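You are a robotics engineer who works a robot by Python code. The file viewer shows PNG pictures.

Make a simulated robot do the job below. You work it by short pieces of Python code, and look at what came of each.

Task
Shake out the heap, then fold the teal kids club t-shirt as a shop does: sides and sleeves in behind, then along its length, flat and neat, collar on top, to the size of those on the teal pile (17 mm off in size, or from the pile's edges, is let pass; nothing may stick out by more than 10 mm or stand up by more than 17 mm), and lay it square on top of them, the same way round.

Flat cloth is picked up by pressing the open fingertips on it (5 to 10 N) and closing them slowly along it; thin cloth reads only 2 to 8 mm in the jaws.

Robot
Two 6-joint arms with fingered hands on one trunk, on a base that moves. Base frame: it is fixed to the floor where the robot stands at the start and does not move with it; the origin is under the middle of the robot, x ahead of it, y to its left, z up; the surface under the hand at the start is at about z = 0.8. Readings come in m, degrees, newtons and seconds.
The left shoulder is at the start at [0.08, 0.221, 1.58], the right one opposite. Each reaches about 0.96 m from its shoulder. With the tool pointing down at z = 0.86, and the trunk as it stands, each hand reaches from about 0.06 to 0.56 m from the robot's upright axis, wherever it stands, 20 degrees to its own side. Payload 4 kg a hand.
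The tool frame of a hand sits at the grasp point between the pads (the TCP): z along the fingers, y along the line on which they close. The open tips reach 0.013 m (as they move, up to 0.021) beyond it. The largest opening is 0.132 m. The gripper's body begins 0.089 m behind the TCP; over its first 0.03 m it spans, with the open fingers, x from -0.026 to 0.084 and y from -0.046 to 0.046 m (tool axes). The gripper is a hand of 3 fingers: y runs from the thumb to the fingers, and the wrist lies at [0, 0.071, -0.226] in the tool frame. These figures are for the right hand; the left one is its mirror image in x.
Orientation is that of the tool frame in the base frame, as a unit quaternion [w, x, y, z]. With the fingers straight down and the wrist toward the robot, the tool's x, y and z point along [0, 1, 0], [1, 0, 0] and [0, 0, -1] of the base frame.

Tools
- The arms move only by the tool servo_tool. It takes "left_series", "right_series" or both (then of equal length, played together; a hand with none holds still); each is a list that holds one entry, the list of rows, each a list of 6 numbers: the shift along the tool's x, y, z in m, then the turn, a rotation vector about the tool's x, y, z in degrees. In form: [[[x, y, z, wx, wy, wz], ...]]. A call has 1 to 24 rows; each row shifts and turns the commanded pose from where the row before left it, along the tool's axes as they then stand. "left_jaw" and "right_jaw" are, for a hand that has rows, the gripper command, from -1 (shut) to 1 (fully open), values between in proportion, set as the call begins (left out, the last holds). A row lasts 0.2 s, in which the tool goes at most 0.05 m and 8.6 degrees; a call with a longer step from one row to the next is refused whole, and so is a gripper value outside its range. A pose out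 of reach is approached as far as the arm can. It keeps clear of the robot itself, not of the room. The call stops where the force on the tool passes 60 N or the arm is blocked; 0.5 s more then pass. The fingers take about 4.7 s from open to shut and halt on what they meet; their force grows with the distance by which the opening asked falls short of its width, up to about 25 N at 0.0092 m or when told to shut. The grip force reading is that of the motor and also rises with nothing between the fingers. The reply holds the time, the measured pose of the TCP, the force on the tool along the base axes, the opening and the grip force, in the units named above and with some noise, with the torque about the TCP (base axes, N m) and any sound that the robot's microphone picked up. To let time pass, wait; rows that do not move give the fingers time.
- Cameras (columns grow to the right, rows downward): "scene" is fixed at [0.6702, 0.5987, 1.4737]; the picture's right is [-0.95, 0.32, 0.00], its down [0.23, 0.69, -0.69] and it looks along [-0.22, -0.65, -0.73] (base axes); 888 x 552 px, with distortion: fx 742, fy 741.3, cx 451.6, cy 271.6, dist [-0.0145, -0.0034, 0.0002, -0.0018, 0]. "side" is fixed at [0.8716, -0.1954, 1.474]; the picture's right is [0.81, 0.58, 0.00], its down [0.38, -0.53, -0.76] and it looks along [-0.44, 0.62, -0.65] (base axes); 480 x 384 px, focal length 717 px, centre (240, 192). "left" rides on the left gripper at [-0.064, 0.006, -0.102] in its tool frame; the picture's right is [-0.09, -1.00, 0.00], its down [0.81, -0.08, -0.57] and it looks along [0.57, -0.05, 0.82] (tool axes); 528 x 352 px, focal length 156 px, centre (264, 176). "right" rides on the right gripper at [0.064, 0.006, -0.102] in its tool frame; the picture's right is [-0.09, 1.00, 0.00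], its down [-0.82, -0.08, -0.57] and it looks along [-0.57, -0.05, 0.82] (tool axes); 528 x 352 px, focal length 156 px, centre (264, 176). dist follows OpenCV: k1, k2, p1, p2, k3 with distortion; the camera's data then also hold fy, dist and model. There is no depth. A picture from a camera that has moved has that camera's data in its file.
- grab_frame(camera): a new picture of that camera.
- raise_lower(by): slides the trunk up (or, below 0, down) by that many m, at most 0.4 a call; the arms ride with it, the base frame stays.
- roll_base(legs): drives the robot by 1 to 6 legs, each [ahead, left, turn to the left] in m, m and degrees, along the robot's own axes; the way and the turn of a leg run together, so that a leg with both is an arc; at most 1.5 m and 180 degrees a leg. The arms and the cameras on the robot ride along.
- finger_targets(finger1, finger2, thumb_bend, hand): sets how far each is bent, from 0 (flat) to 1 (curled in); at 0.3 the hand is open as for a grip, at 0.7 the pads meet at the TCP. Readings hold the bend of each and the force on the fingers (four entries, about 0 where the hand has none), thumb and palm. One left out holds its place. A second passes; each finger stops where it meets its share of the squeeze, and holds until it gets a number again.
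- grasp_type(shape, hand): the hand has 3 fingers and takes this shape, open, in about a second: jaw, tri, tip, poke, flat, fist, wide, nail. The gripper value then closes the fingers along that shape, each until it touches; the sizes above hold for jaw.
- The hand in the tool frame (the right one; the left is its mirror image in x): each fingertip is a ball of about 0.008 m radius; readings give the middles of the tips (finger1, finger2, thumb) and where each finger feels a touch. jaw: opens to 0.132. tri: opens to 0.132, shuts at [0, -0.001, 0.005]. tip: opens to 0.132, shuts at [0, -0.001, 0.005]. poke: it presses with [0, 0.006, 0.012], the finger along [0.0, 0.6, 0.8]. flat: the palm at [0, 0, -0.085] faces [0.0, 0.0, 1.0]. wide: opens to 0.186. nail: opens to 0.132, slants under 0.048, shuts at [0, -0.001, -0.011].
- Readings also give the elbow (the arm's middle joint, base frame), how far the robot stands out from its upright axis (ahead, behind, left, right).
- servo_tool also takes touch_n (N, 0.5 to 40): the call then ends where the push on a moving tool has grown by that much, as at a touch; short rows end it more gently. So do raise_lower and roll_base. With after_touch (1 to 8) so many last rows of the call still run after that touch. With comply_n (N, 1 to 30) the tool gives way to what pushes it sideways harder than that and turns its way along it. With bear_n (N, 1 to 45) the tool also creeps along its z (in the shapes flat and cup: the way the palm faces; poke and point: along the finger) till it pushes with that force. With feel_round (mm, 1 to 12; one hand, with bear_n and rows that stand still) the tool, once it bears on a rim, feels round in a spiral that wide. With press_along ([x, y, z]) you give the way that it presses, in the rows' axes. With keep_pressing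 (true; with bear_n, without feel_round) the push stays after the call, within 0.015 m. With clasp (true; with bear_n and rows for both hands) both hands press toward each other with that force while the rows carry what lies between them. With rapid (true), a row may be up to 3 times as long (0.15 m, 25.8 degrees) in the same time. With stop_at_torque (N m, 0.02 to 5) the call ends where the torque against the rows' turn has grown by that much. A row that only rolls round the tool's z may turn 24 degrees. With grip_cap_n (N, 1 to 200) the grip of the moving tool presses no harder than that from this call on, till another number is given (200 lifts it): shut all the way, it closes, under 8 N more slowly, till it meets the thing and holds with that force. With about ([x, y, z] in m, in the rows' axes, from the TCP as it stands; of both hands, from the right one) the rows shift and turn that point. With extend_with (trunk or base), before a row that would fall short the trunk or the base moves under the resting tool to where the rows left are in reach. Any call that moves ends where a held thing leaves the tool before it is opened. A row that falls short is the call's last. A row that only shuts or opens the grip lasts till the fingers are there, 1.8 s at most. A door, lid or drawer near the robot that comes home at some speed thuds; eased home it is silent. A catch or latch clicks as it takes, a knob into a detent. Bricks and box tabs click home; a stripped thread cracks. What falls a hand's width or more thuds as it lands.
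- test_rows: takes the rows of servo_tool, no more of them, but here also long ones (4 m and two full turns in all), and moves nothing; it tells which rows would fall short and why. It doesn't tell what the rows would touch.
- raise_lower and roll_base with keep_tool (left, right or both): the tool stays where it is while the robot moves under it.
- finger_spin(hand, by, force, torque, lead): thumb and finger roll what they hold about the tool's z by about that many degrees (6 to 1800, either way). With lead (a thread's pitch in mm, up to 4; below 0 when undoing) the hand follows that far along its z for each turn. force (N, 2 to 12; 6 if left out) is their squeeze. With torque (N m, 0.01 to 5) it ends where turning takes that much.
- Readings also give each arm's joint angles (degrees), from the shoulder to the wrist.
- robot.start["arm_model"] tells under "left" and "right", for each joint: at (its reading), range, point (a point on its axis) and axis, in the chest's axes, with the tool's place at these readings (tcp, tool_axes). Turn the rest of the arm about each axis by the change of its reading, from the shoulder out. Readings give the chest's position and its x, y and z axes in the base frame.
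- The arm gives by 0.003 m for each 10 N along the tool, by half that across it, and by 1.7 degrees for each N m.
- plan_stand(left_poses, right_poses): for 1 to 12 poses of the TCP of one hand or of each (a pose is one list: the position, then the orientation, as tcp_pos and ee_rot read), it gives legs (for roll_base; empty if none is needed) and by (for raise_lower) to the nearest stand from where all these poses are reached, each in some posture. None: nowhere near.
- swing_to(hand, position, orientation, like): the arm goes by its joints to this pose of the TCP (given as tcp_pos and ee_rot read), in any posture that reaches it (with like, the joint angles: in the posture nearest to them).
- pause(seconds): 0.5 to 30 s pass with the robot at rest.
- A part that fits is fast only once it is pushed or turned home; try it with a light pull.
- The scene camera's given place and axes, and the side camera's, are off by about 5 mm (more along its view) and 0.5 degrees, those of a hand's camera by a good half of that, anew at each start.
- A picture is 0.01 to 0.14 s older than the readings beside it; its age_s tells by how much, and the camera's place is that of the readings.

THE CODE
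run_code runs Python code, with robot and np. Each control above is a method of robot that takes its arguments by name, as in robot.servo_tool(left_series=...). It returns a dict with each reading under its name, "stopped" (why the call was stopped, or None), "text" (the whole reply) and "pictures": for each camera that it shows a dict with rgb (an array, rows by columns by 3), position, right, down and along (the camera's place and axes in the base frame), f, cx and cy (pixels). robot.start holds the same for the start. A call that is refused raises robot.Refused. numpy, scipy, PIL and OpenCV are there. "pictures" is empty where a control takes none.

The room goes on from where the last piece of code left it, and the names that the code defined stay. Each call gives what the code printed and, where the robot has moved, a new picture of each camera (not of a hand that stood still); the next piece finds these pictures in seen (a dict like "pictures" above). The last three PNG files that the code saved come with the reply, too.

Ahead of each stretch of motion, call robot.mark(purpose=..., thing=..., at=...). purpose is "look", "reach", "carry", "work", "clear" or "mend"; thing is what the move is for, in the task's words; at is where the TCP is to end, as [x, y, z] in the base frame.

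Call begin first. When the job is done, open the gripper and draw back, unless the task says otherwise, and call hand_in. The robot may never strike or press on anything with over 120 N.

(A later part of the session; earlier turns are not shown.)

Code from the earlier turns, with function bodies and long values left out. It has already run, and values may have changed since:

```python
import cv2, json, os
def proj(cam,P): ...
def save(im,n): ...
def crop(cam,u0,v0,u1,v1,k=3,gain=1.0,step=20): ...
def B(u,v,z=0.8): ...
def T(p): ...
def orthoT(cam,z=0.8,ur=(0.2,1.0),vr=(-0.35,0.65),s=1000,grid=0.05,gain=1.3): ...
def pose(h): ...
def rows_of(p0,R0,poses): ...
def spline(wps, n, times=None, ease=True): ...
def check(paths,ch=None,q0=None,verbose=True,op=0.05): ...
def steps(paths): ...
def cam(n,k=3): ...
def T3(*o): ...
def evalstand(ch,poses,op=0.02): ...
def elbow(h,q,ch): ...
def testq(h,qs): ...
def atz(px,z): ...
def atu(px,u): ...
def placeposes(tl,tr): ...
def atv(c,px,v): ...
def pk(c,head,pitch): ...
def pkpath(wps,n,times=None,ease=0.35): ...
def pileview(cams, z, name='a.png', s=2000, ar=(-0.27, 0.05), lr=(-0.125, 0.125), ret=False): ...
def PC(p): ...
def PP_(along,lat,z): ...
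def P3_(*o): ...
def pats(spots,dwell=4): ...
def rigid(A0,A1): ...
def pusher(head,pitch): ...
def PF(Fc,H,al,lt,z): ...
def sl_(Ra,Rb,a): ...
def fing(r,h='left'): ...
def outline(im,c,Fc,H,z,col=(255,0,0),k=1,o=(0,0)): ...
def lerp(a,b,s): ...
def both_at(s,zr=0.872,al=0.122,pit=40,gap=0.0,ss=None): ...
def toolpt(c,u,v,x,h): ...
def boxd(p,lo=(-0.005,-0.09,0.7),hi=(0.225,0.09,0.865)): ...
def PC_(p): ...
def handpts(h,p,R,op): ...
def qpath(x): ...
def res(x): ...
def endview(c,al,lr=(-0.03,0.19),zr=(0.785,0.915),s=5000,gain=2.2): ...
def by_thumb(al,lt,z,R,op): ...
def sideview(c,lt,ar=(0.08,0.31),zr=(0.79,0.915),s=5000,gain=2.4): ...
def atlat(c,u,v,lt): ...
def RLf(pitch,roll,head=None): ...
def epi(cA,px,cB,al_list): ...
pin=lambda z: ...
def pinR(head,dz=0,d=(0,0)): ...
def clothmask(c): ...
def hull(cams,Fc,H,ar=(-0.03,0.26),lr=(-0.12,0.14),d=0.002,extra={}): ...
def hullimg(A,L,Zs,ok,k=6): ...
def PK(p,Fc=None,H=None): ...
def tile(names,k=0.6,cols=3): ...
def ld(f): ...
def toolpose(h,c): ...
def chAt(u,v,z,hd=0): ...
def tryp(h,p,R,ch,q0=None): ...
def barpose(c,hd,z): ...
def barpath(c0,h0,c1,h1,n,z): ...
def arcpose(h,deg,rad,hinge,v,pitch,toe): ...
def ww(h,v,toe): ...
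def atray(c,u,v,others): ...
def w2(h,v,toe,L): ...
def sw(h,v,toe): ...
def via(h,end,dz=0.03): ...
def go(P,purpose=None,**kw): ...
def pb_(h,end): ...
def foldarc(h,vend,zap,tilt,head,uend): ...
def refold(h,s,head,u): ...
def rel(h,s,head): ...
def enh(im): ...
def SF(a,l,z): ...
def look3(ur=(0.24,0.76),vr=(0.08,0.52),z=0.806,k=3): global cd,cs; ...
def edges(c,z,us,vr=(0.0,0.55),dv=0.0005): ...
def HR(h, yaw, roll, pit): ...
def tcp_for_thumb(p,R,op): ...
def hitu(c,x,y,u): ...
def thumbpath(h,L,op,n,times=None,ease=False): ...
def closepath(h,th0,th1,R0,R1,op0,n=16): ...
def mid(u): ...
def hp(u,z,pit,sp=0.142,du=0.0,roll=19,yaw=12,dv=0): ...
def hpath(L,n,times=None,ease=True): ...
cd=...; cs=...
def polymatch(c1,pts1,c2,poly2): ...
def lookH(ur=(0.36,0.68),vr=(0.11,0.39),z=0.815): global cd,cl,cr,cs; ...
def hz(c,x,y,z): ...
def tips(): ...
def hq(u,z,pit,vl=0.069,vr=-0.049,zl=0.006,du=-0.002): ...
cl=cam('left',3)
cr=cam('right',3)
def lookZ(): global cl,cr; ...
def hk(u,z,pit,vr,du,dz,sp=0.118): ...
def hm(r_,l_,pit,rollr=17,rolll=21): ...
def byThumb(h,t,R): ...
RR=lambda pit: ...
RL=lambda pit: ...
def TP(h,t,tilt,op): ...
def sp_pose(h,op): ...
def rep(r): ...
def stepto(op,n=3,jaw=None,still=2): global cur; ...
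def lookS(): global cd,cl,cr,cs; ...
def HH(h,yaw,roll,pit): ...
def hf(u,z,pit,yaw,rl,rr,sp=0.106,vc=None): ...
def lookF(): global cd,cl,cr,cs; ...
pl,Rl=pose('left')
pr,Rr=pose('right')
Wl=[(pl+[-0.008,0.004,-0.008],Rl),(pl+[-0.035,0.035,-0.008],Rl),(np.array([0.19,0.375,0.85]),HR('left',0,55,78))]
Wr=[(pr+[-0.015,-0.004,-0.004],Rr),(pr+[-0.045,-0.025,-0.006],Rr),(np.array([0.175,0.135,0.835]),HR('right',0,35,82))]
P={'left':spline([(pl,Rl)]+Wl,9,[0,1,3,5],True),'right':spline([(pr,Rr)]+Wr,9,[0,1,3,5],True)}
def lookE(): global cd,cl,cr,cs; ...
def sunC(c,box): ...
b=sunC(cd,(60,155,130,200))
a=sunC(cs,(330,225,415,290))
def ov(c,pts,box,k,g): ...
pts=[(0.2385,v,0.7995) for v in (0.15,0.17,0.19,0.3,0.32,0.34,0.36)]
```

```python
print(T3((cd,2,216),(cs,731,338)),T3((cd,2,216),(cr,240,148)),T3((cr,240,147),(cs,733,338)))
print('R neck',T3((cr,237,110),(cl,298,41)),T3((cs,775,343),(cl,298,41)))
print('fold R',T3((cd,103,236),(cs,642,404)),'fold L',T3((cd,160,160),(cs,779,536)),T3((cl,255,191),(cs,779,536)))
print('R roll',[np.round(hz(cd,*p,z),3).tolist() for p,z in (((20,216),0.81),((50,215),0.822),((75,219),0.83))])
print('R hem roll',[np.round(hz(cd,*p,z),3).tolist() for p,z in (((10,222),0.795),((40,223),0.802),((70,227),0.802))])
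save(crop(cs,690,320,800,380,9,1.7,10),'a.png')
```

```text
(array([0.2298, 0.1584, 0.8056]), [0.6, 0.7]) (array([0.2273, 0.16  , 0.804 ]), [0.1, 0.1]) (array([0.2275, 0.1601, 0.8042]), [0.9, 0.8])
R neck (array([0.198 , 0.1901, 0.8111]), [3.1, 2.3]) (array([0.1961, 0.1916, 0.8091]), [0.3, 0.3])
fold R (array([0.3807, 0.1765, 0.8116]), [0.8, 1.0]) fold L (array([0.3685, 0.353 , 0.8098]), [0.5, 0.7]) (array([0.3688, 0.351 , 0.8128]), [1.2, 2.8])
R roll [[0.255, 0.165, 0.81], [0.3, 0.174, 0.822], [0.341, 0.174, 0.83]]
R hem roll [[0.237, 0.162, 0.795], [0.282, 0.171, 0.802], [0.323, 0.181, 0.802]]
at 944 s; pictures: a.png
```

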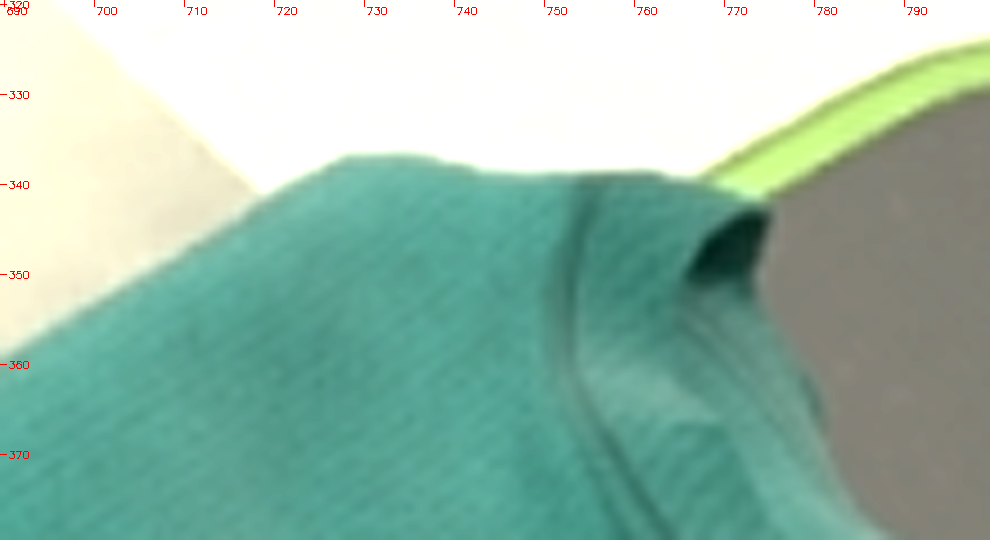

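```python
def sweep(u,v,w=0.012,zs=np.arange(0.805,0.86,0.001),ch=0):
    g=np.linspace(-w,w,25); U,V=np.meshgrid(u+g,v+g,indexing='ij'); best=[]
    for z in zs:
        Pw=np.stack([U,V,np.full_like(U,z)],-1).reshape(-1,3); Pb=np.array([B(*p) for p in Pw[[0,24,600]]])
        O_=Pb[0]; ev=(Pb[1]-Pb[0])/24; eu=(Pb[2]-Pb[0])/24; I,Jj=np.meshgrid(range(25),range(25),indexing='ij')
        G3=O_+I[...,None]*eu+Jj[...,None]*ev
        a=[]
        for c in (cs,cd):
            q=proj(c,G3).astype(np.float32); im=cv2.remap(c['rgb'][...,ch].astype(np.float32),q[...,0],q[...,1],cv2.INTER_LINEAR); im=im-im.mean(); a.append(im/(im.std()+1e-6))
        best.append(((a[0]*a[1]).mean(),z))
    return max(best)
for u,v in [(0.378,0.21),(0.378,0.235),(0.374,0.26),(0.372,0.285),(0.368,0.305),(0.353,0.25),(0.345,0.275),(0.345,0.225),(0.325,0.285),(0.325,0.218),(0.298,0.26),(0.30,0.235)]:
    print(u,v,np.round(sweep(u,v),3))
save(np.hstack([crop(cd,55,195,135,250,10,1.9,10),crop(cs,755,470,835,525,10,1.9,10)]),'a.png')
```

```text
0.378 0.21 [0.648 0.84 ]
0.378 0.235 [0.558 0.831]
0.374 0.26 [0.476 0.834]
0.372 0.285 [0.618 0.834]
0.368 0.305 [0.708 0.834]
0.353 0.25 [0.986 0.836]
0.345 0.275 [0.993 0.834]
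0.345 0.225 [0.985 0.839]
0.325 0.285 [0.98  0.833]
0.325 0.218 [0.758 0.835]
0.298 0.26 [0.996 0.823]
0.3 0.235 [0.962 0.826]
at 944 s; pictures: a.png
```

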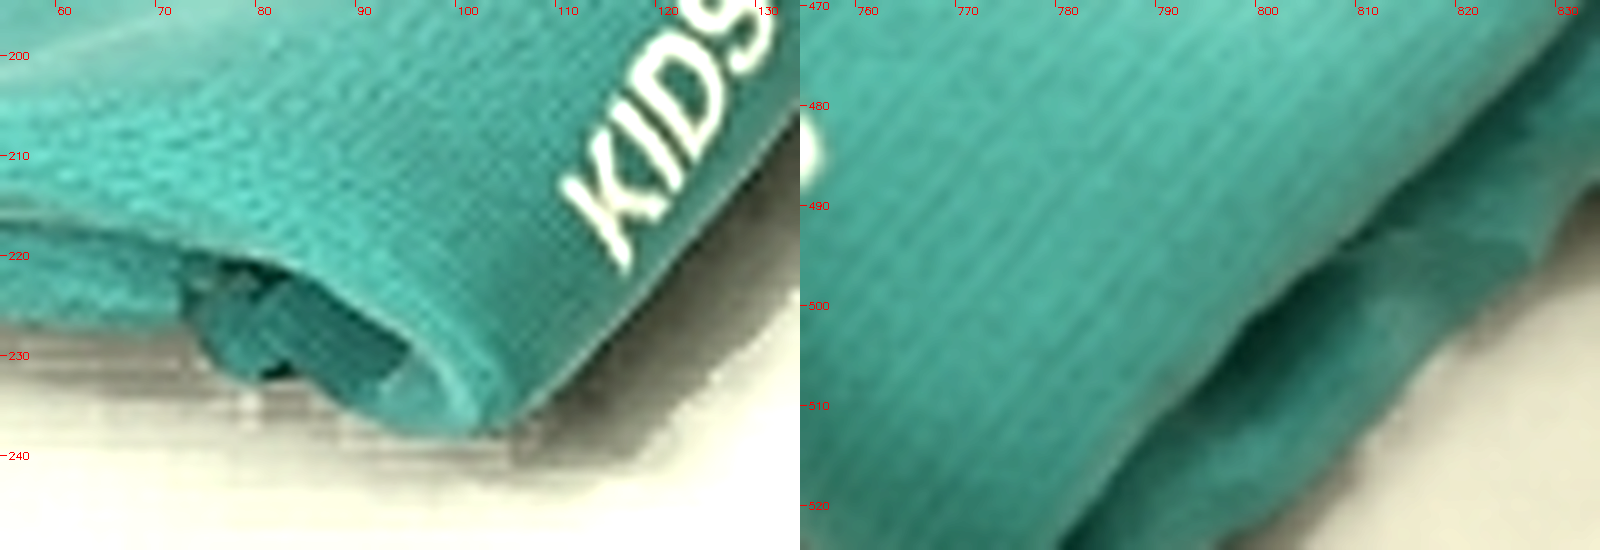

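```python
lookE()
```

```text
at 944 s; pictures: a.png, b.png, c.png
```

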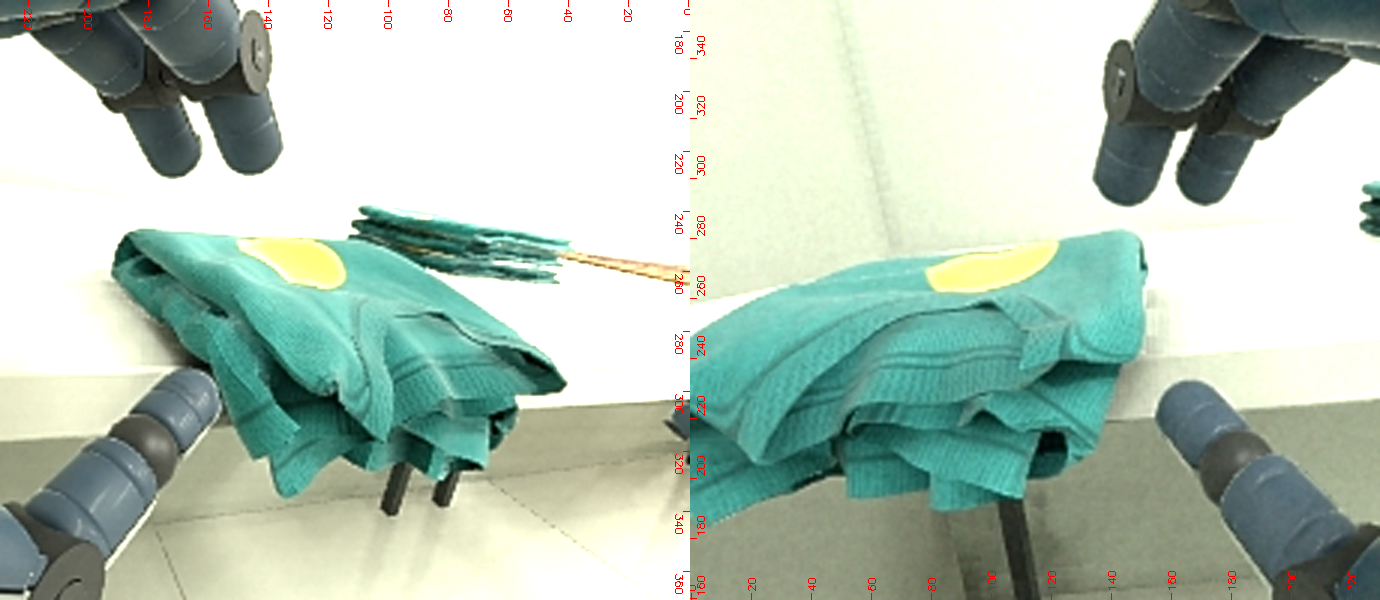

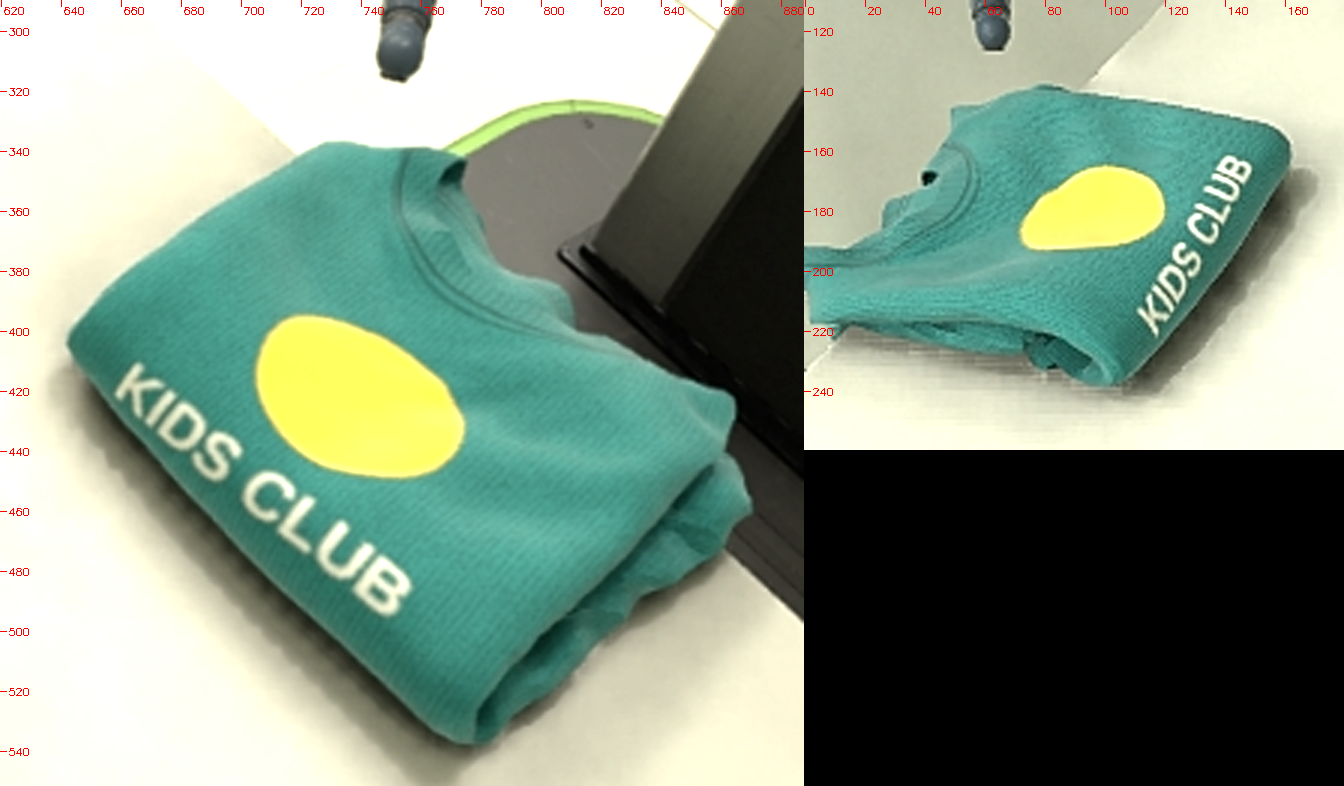

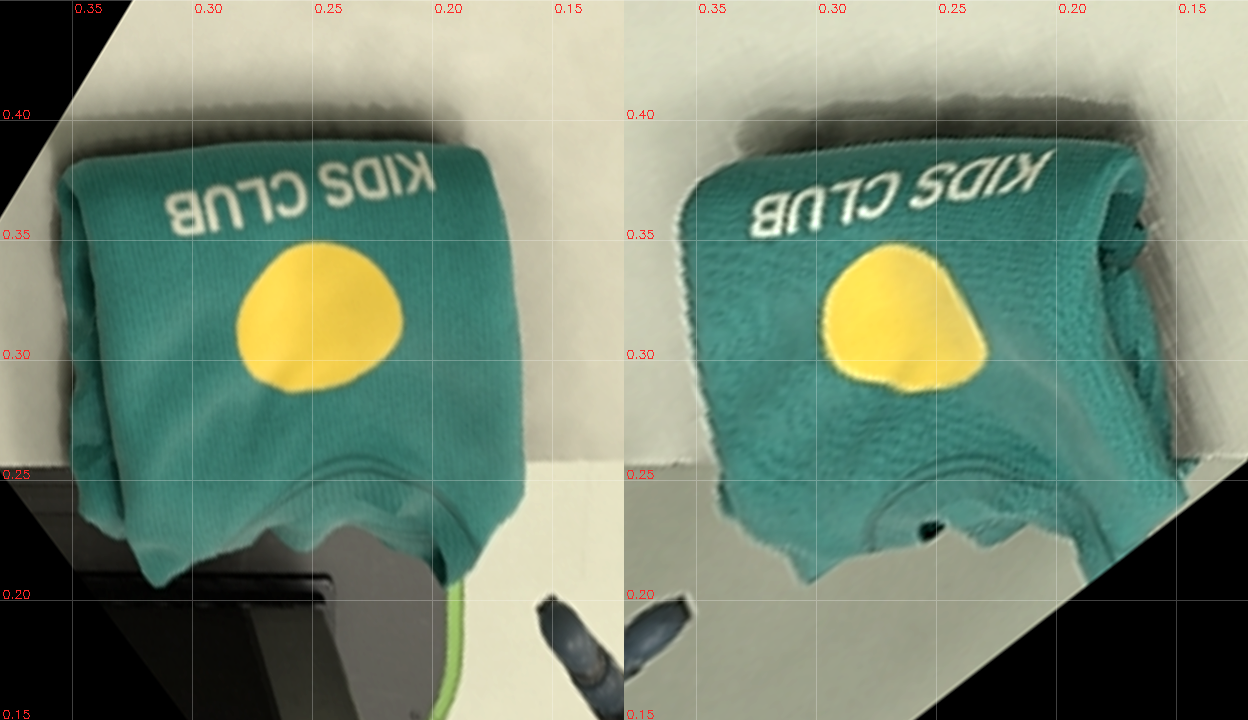

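```python
def toolpt(c,h,x,y,xt=0.0):
    p,R=pose(h); a=np.array(hz(c,x,y,0.5))[:3]; b=np.array(hz(c,x,y,0.6))[:3]
    if len(a)==2: a=np.r_[a,0.5]; b=np.r_[b,0.6]
    a=R.T@(a-p); b=R.T@(b-p); t=(xt-a[0])/(b[0]-a[0]); return a+t*(b-a)
for px in [(222.3,166.7),(204.7,188.3),(175,215)]: print(px,toolpt(cr,'right',*px).round(4))
tips()
save(np.rot90(crop(cl,190,30,300,180,7,2.0,10),-1).copy(),'a.png')
save(np.rot90(crop(cr,180,0,290,180,7,1.8,10),1).copy(),'b.png')
```

```text
(222.3, 166.7) [ 0.     -0.029   0.0023]
(204.7, 188.3) [ 0.     -0.0349 -0.0231]
(175, 215) [ 0.     -0.0445 -0.0443]
left [[0.1896, 0.3649, 0.8844], [0.2082, 0.3786, 0.8802], [0.1852, 0.3729, 0.8168]] [0.0, 0.0, 0.0, 0.0, 0.0, 0.0]
right [[0.1761, 0.1476, 0.8656], [0.1906, 0.129, 0.8646], [0.1742, 0.1371, 0.8042]] [0.1, 0.0, 0.0, 0.1, 0.0, 0.1]
at 944 s; pictures: a.png, b.png
```

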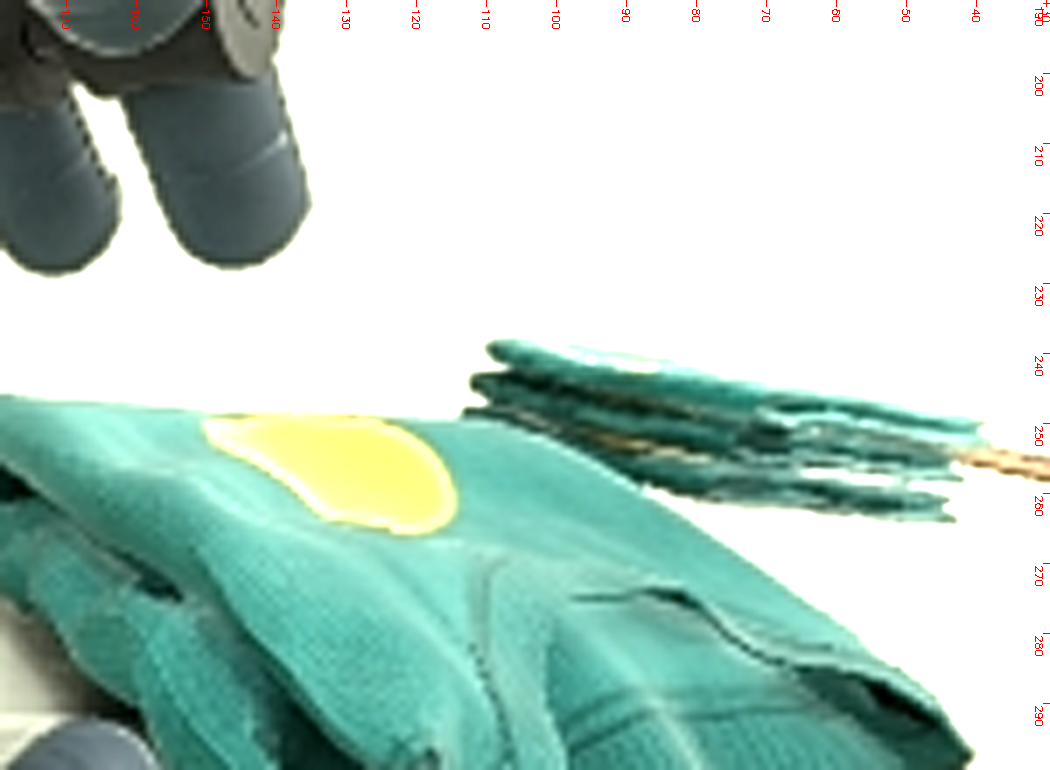

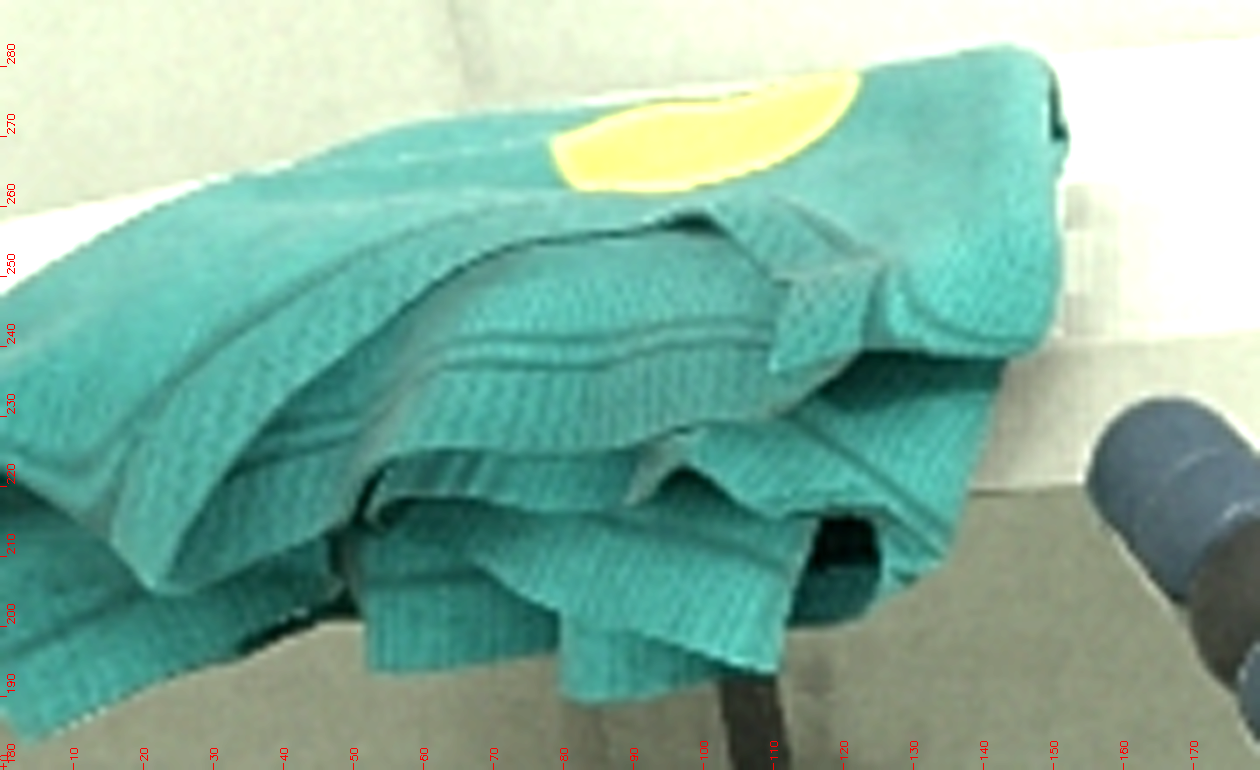

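```python
pts=[(0.1975,0.314,0.81),(0.2005,0.281,0.788),(0.218,0.312,0.795),(0.2,0.314,0.794),(0.219,0.186,0.796),(0.196,0.191,0.81),(0.2275,0.160,0.804),(0.2,0.186,0.794)]
save(np.rot90(ov(cl,pts,(240,30,350,190),7,2.0),-1).copy(),'a.png')
save(np.rot90(ov(cr,pts,(175,0,285,170),7,1.8),1).copy(),'b.png')
RL=HR('left',0,18,70); RR=HR('right',0,14,68)
P={'left':thumbpath('left',[((0.172,0.345,0.802),HR('left',0,36,74)),((0.184,0.317,0.792),RL)],0.0514,9,ease=True),
   'right':thumbpath('right',[((0.172,0.162,0.797),HR('right',0,25,75)),((0.182,0.184,0.792),RR)],0.0445,9,ease=True)}
steps(P); Q=check(P)
print(robot.test_rows(**{h+'_series':[rows_of(*pose(h),P[h])] for h in P})['text'])
for h in P: print(h,P[h][-1][0].round(3),P[h][-1][1].round(2))
```

```text
left 9 max step 0.0093 5.6
right 9 max step 0.0075 3.75
left maxerr 0.0000 at 2 qmin [ -9. -28.  84.  14. -78. -92.] qmax [ 32. -14.  97.  44. -40. -14.] maxdq 14.3 end [ -9. -28.  97.  14. -40. -14.]
right maxerr 0.0000 at 6 qmin [-43. -26.  90. -13. -46. -42.] qmax [-15. -19.  93.  35. -27.  38.] maxdq 16.2 end [-43. -19.  93. -13. -46.  38.]
arm gap [0.023 8.    4.    4.   ]
left hand would fall short: row 5, 6, 7, 8, 9 (row 5: the arm would meet the robot's body; short by 0.009 m and 6.0 degrees; another posture of the arm reaches the last pose; with extend_with the robot looks for a place from which the rows are in reach)
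left fingertips at the last pose, as now bent (base frame): [[0.135, 0.341, 0.856], [0.137, 0.365, 0.854], [0.113, 0.348, 0.792]]
right fingertips at the last pose, as now bent (base frame): [[0.157, 0.235, 0.849], [0.168, 0.214, 0.847], [0.139, 0.218, 0.791]]
left [0.192 0.318 0.826] [[ 0.29  0.34  0.89]
 [ 0.95  0.   -0.31]
 [-0.11  0.94 -0.33]]
right [0.19  0.183 0.822] [[-0.22  0.37  0.9 ]
 [ 0.97 -0.    0.24]
 [ 0.09  0.93 -0.36]]
at 944 s; pictures: scene, side, a.png, b.png
```

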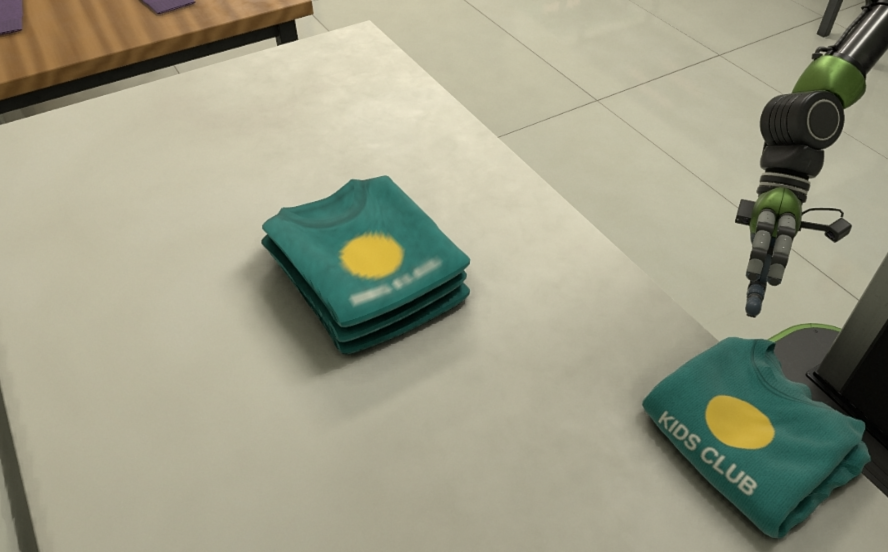

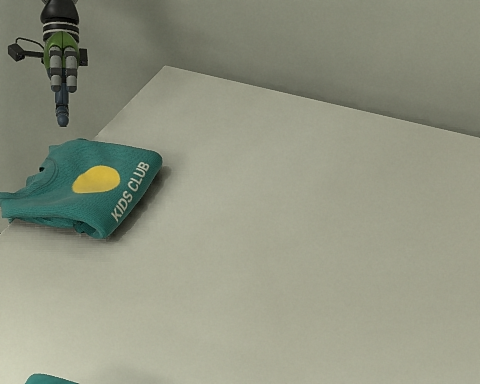

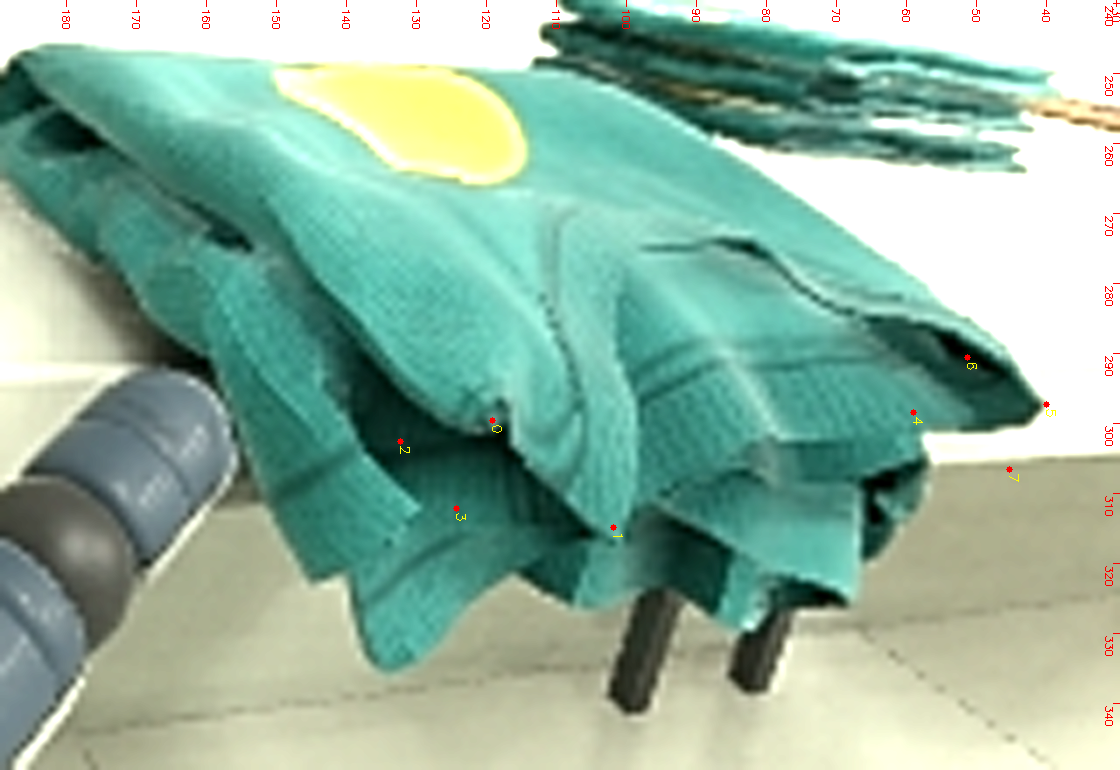

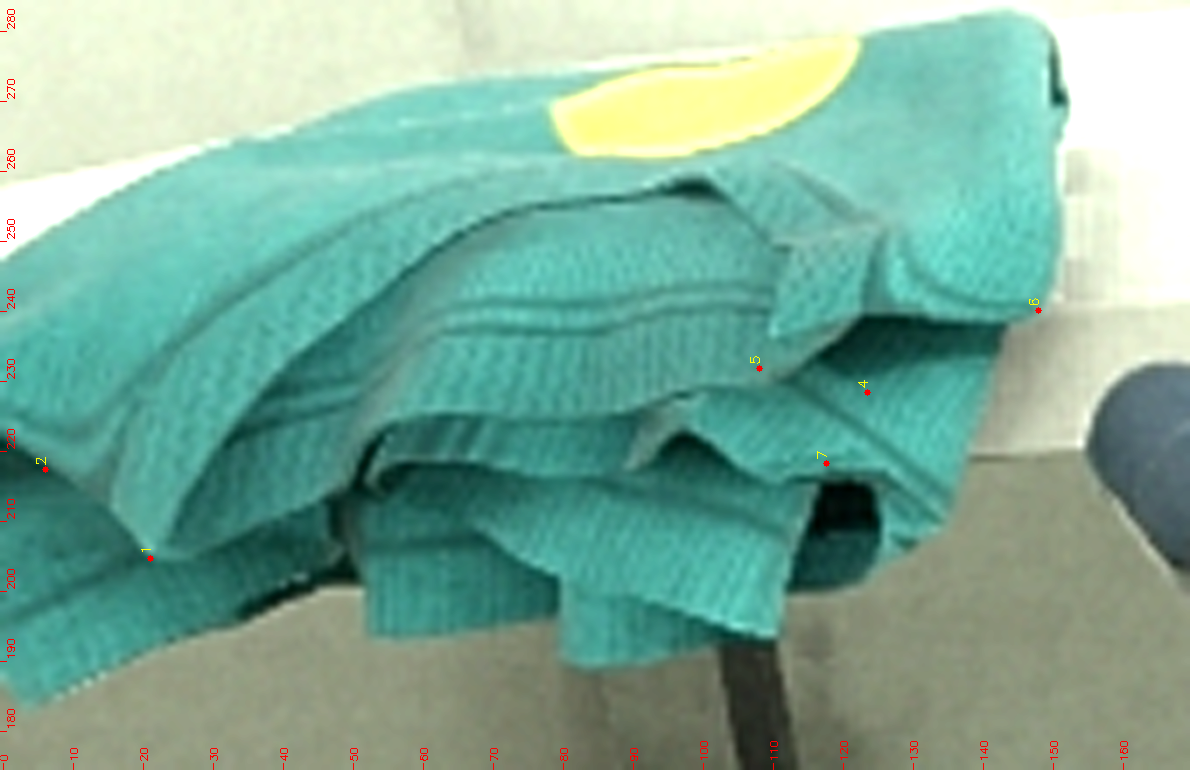

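```python
def tr(P):
    t=robot.test_rows(**{h+'_series':[rows_of(*pose(h),P[h])] for h in P})['text']
    return [l[:150] for l in t.split('\n') if 'short' in l]
for rl,pl in [(25,68),(30,68),(35,70),(28,62),(35,62)]:
    RL=HR('left',0,rl,pl)
    P={'left':thumbpath('left',[((0.176,0.345,0.802),HR('left',0,(55+rl)/2,(78+pl)/2)),((0.184,0.325,0.793),RL),((0.218,0.312,0.795),RL),((0.25,0.315,0.82),HR('left',0,rl-5,40)),((0.30,0.315,0.815),HR('left',0,rl-5,40)),((0.21,0.325,0.86),HR('left',0,rl,65))],0.0514,24,ease=False)}
    print(rl,pl,tr(P))
for rr,pr in [(20,68),(26,68),(30,70)]:
    RR=HR('right',0,rr,pr)
    P={'right':thumbpath('right',[((0.174,0.16,0.797),HR('right',0,(35+rr)/2,(82+pr)/2)),((0.184,0.178,0.792),RR),((0.219,0.186,0.796),RR),((0.25,0.19,0.82),HR('right',0,rr-5,40)),((0.30,0.19,0.815),HR('right',0,rr-5,40)),((0.21,0.2,0.86),HR('right',0,rr,65))],0.0445,24,ease=False)}
    print(rr,pr,tr(P)); check(P)
```

```text
25 68 ["left hand would fall short: row 5, 6, 7, 8, 24 (row 5: the arm would meet the robot's body; short by 0.006 m and 4.0 degrees; another posture of the a"]
30 68 []
35 70 []
28 62 []
35 62 []
20 68 []
right maxerr 0.0000 at 15 qmin [-35. -26.  81.  -2. -86. -33.] qmax [-18.   6. 104.  29. -28.  19.] maxdq 18.4 end [-35. -18. 104.  -0. -59.  19.]
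arm gap [ 0.115 13.     5.     4.   ]
26 68 []
right maxerr 0.0000 at 3 qmin [-30. -26.  81.   8. -85. -35.] qmax [-17.   6. 104.  31. -29.   6.] maxdq 16.2 end [-30. -19. 104.   8. -57.   6.]
arm gap [ 0.129 13.     5.     4.   ]
30 70 []
right maxerr 0.0000 at 2 qmin [-26. -26.  80.  14. -84. -36.] qmax [-17.   6. 104.  31. -30.   1.] maxdq 15.2 end [-26. -19. 104.  14. -57.  -3.]
arm gap [ 0.137 13.     5.     4.   ]
at 944 s; pictures: scene, side
```

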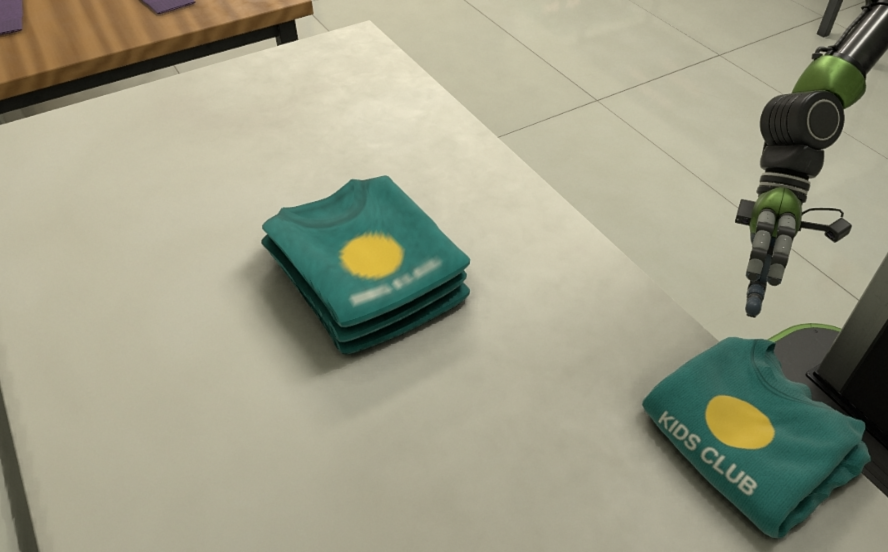

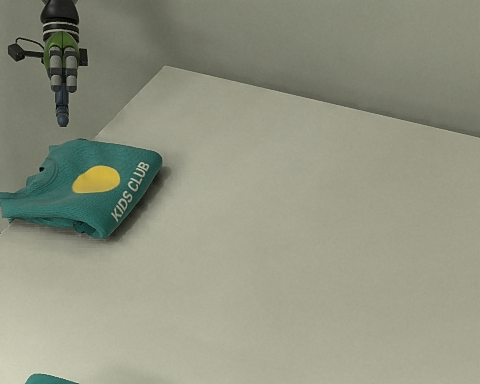

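```python
RL=HR('left',0,33,68); RR=HR('right',0,28,68)
P={'left':thumbpath('left',[((0.180,0.345,0.798),HR('left',0,42,72)),((0.195,0.323,0.791),RL)],0.0514,9,ease=True),
   'right':thumbpath('right',[((0.180,0.160,0.794),HR('right',0,31,74)),((0.196,0.176,0.791),RR)],0.0445,9,ease=True)}
r=go(P,'reach'); tips()
def lookG(k=5):
    global cl,cr,cs,cd
    cl=cam('left',3); cr=cam('right',3); cs=cam('scene',3); cd=cam('side',3)
    save(np.rot90(crop(cl,210,20,350,230,k,2.0,20),-1).copy(),'a.png')
    save(np.rot90(crop(cr,178,20,318,230,k,1.8,20),1).copy(),'b.png')
    save(np.hstack([crop(cs,620,290,888,552,3,1.7,20),cv2.copyMakeBorder(crop(cd,0,110,180,260,3,1.6,20),0,786-450,0,0,0)]),'c.png')
lookG()
```

```text
left 9 max step 0.0085 3.56
right 9 max step 0.0074 2.34
left maxerr 0.0000 at 4 qmin [  9. -22.  83.  34. -79. -92.] qmax [ 32. -13.  92.  44. -57. -52.] maxdq 6.5 end [  9. -22.  92.  34. -57. -52.]
right maxerr 0.0000 at 3 qmin [-26. -26.  90.  14. -42. -47.] qmax [-14. -20.  91.  38. -30.  -6.] maxdq 7.2 end [-26. -20.  91.  14. -42.  -6.]
arm gap [0.101 8.    4.    4.   ]
t 946.6 stopped None
  left uvz [0.2048 0.3237 0.8244] {'ft_force': [1.5, 0.6, -1.0], 'opening': 0.0514, 'grasp_force': 0.0, 'joint angles': [8.9, -22.2, 0.0, 92.7, 34.2, -56.1, -52.1]}
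  right uvz [0.2035 0.1742 0.8209] {'ft_force': [2.4, 0.5, 0.0], 'opening': 0.0445, 'grasp_force': 0.1, 'joint angles': [-25.7, -20.4, 0.0, 91.9, 14.2, -41.9, -6.9]}
  err left [-0.0001 -0.0015 -0.    ] 0.4
  err right [-0.0009  0.0001 -0.0004] 0.4
left [[0.2149, 0.3111, 0.8564], [0.2265, 0.3309, 0.8516], [0.1961, 0.3221, 0.7918]] [0.0, 0.0, 0.1, 0.0, 0.1, 0.0]
right [[0.2132, 0.1873, 0.8486], [0.2258, 0.1663, 0.8449], [0.1952, 0.1757, 0.7901]] [0.0, 0.0, 0.0, 0.0, 0.1, 0.0]
at 947 s; pictures: scene, right, left, side, a.png, b.png, c.png
```

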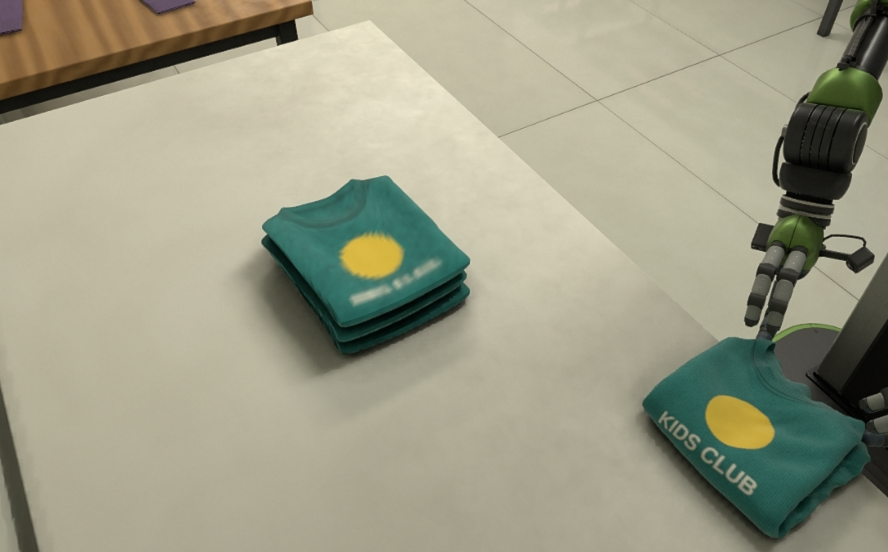

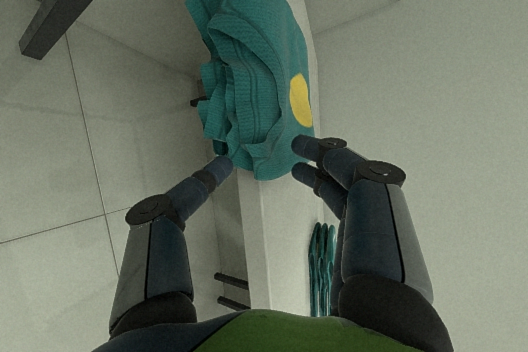

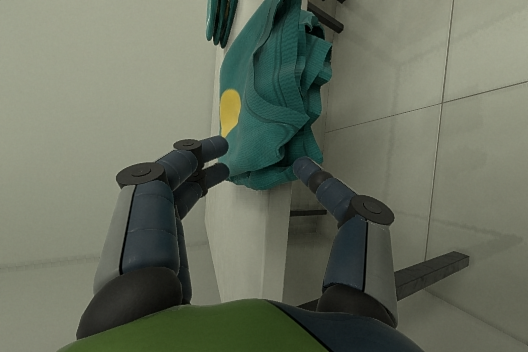

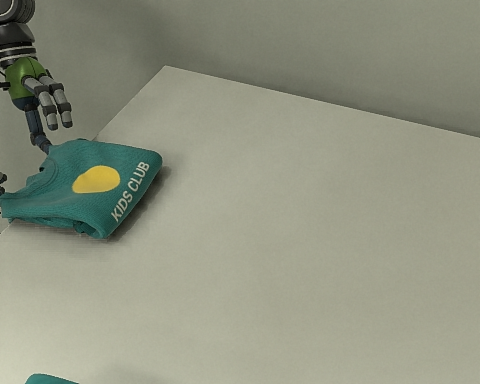

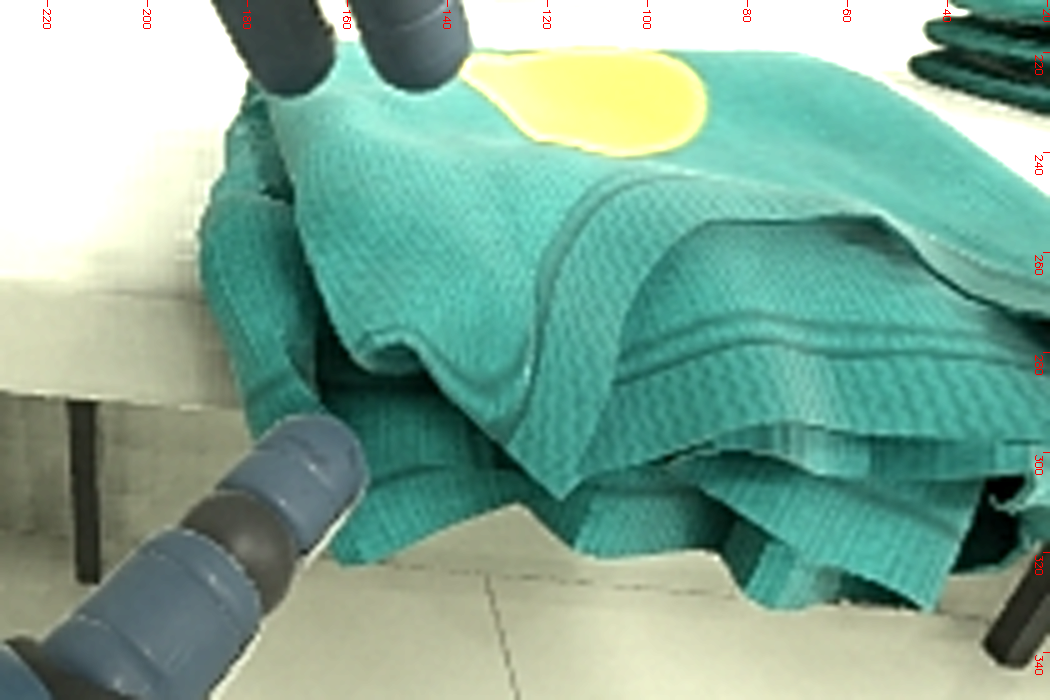

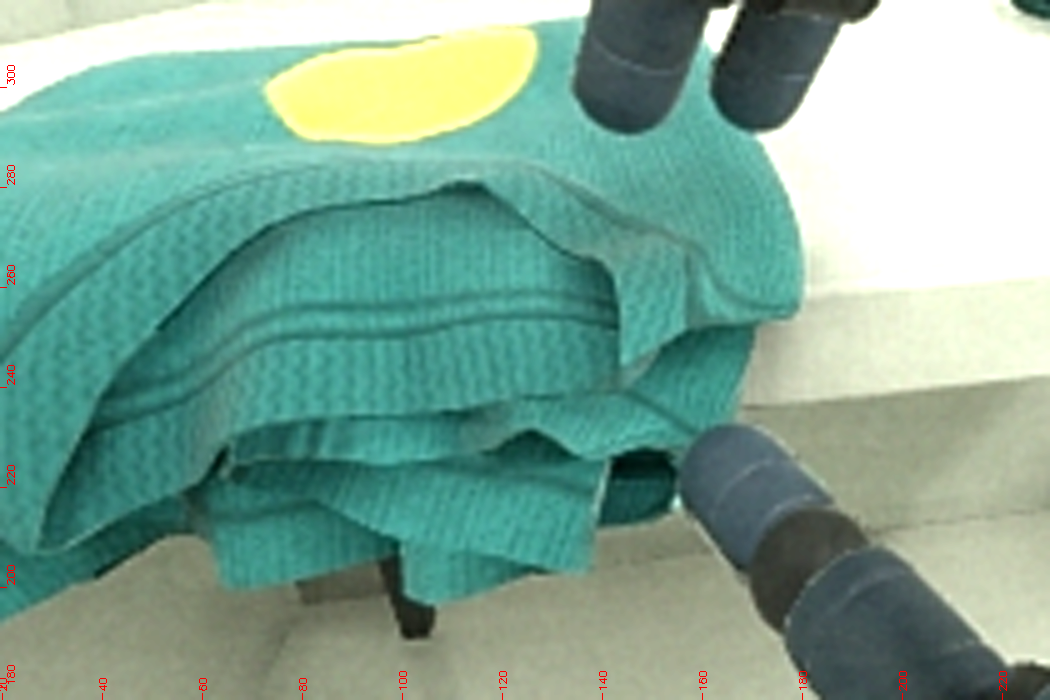

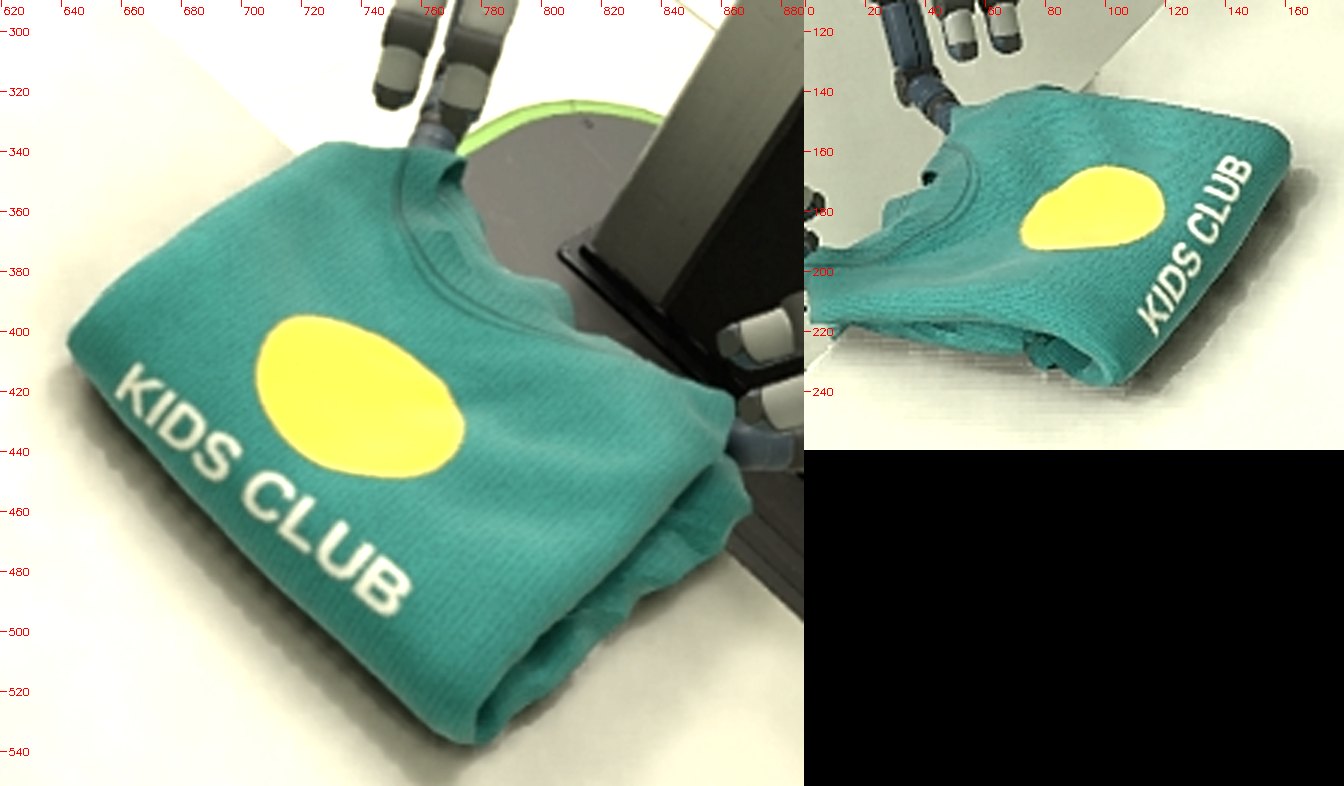

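```python
pR=lambda X,Y,k=5:(178+(140*k-1-Y)/k,20+X/k)
pL=lambda X,Y,k=5:(210+Y/k,20+(210*k-1-X)/k)
for nm,a,b in [('flap corner',(935,607),(592,570)),('flap/roll mouth',(982,482),(608,462)),('left neck tip',(562,497),(40,553)),('notch',(690,452),(228,445)),('low corner',(750,603),(405,597))]:
    print(nm,T3((cl,*pL(*a)),(cr,*pR(*b))))
pts=[(0.1975,0.314,0.81),(0.21,0.315,0.793),(0.22,0.31,0.797),(0.22,0.31,0.806),(0.206,0.182,0.797),(0.216,0.186,0.797),(0.196,0.191,0.81),(0.2275,0.160,0.804)]
save(np.rot90(ov(cl,pts,(230,0,350,200),6,2.0),-1).copy(),'a.png')
save(np.rot90(ov(cr,pts,(185,0,305,200),6,1.8),1).copy(),'b.png')
```

```text
flap corner (array([0.2111, 0.2019, 0.7595]), [1.6, 1.6])
flap/roll mouth (array([0.218 , 0.1969, 0.7814]), [0.7, 0.7])
left neck tip (array([0.2016, 0.2801, 0.786 ]), [1.9, 2.1])
notch (array([0.2118, 0.2563, 0.7925]), [4.3, 4.6])
low corner (array([0.2108, 0.236 , 0.7578]), [2.4, 2.5])
at 947 s; pictures: a.png, b.png
```

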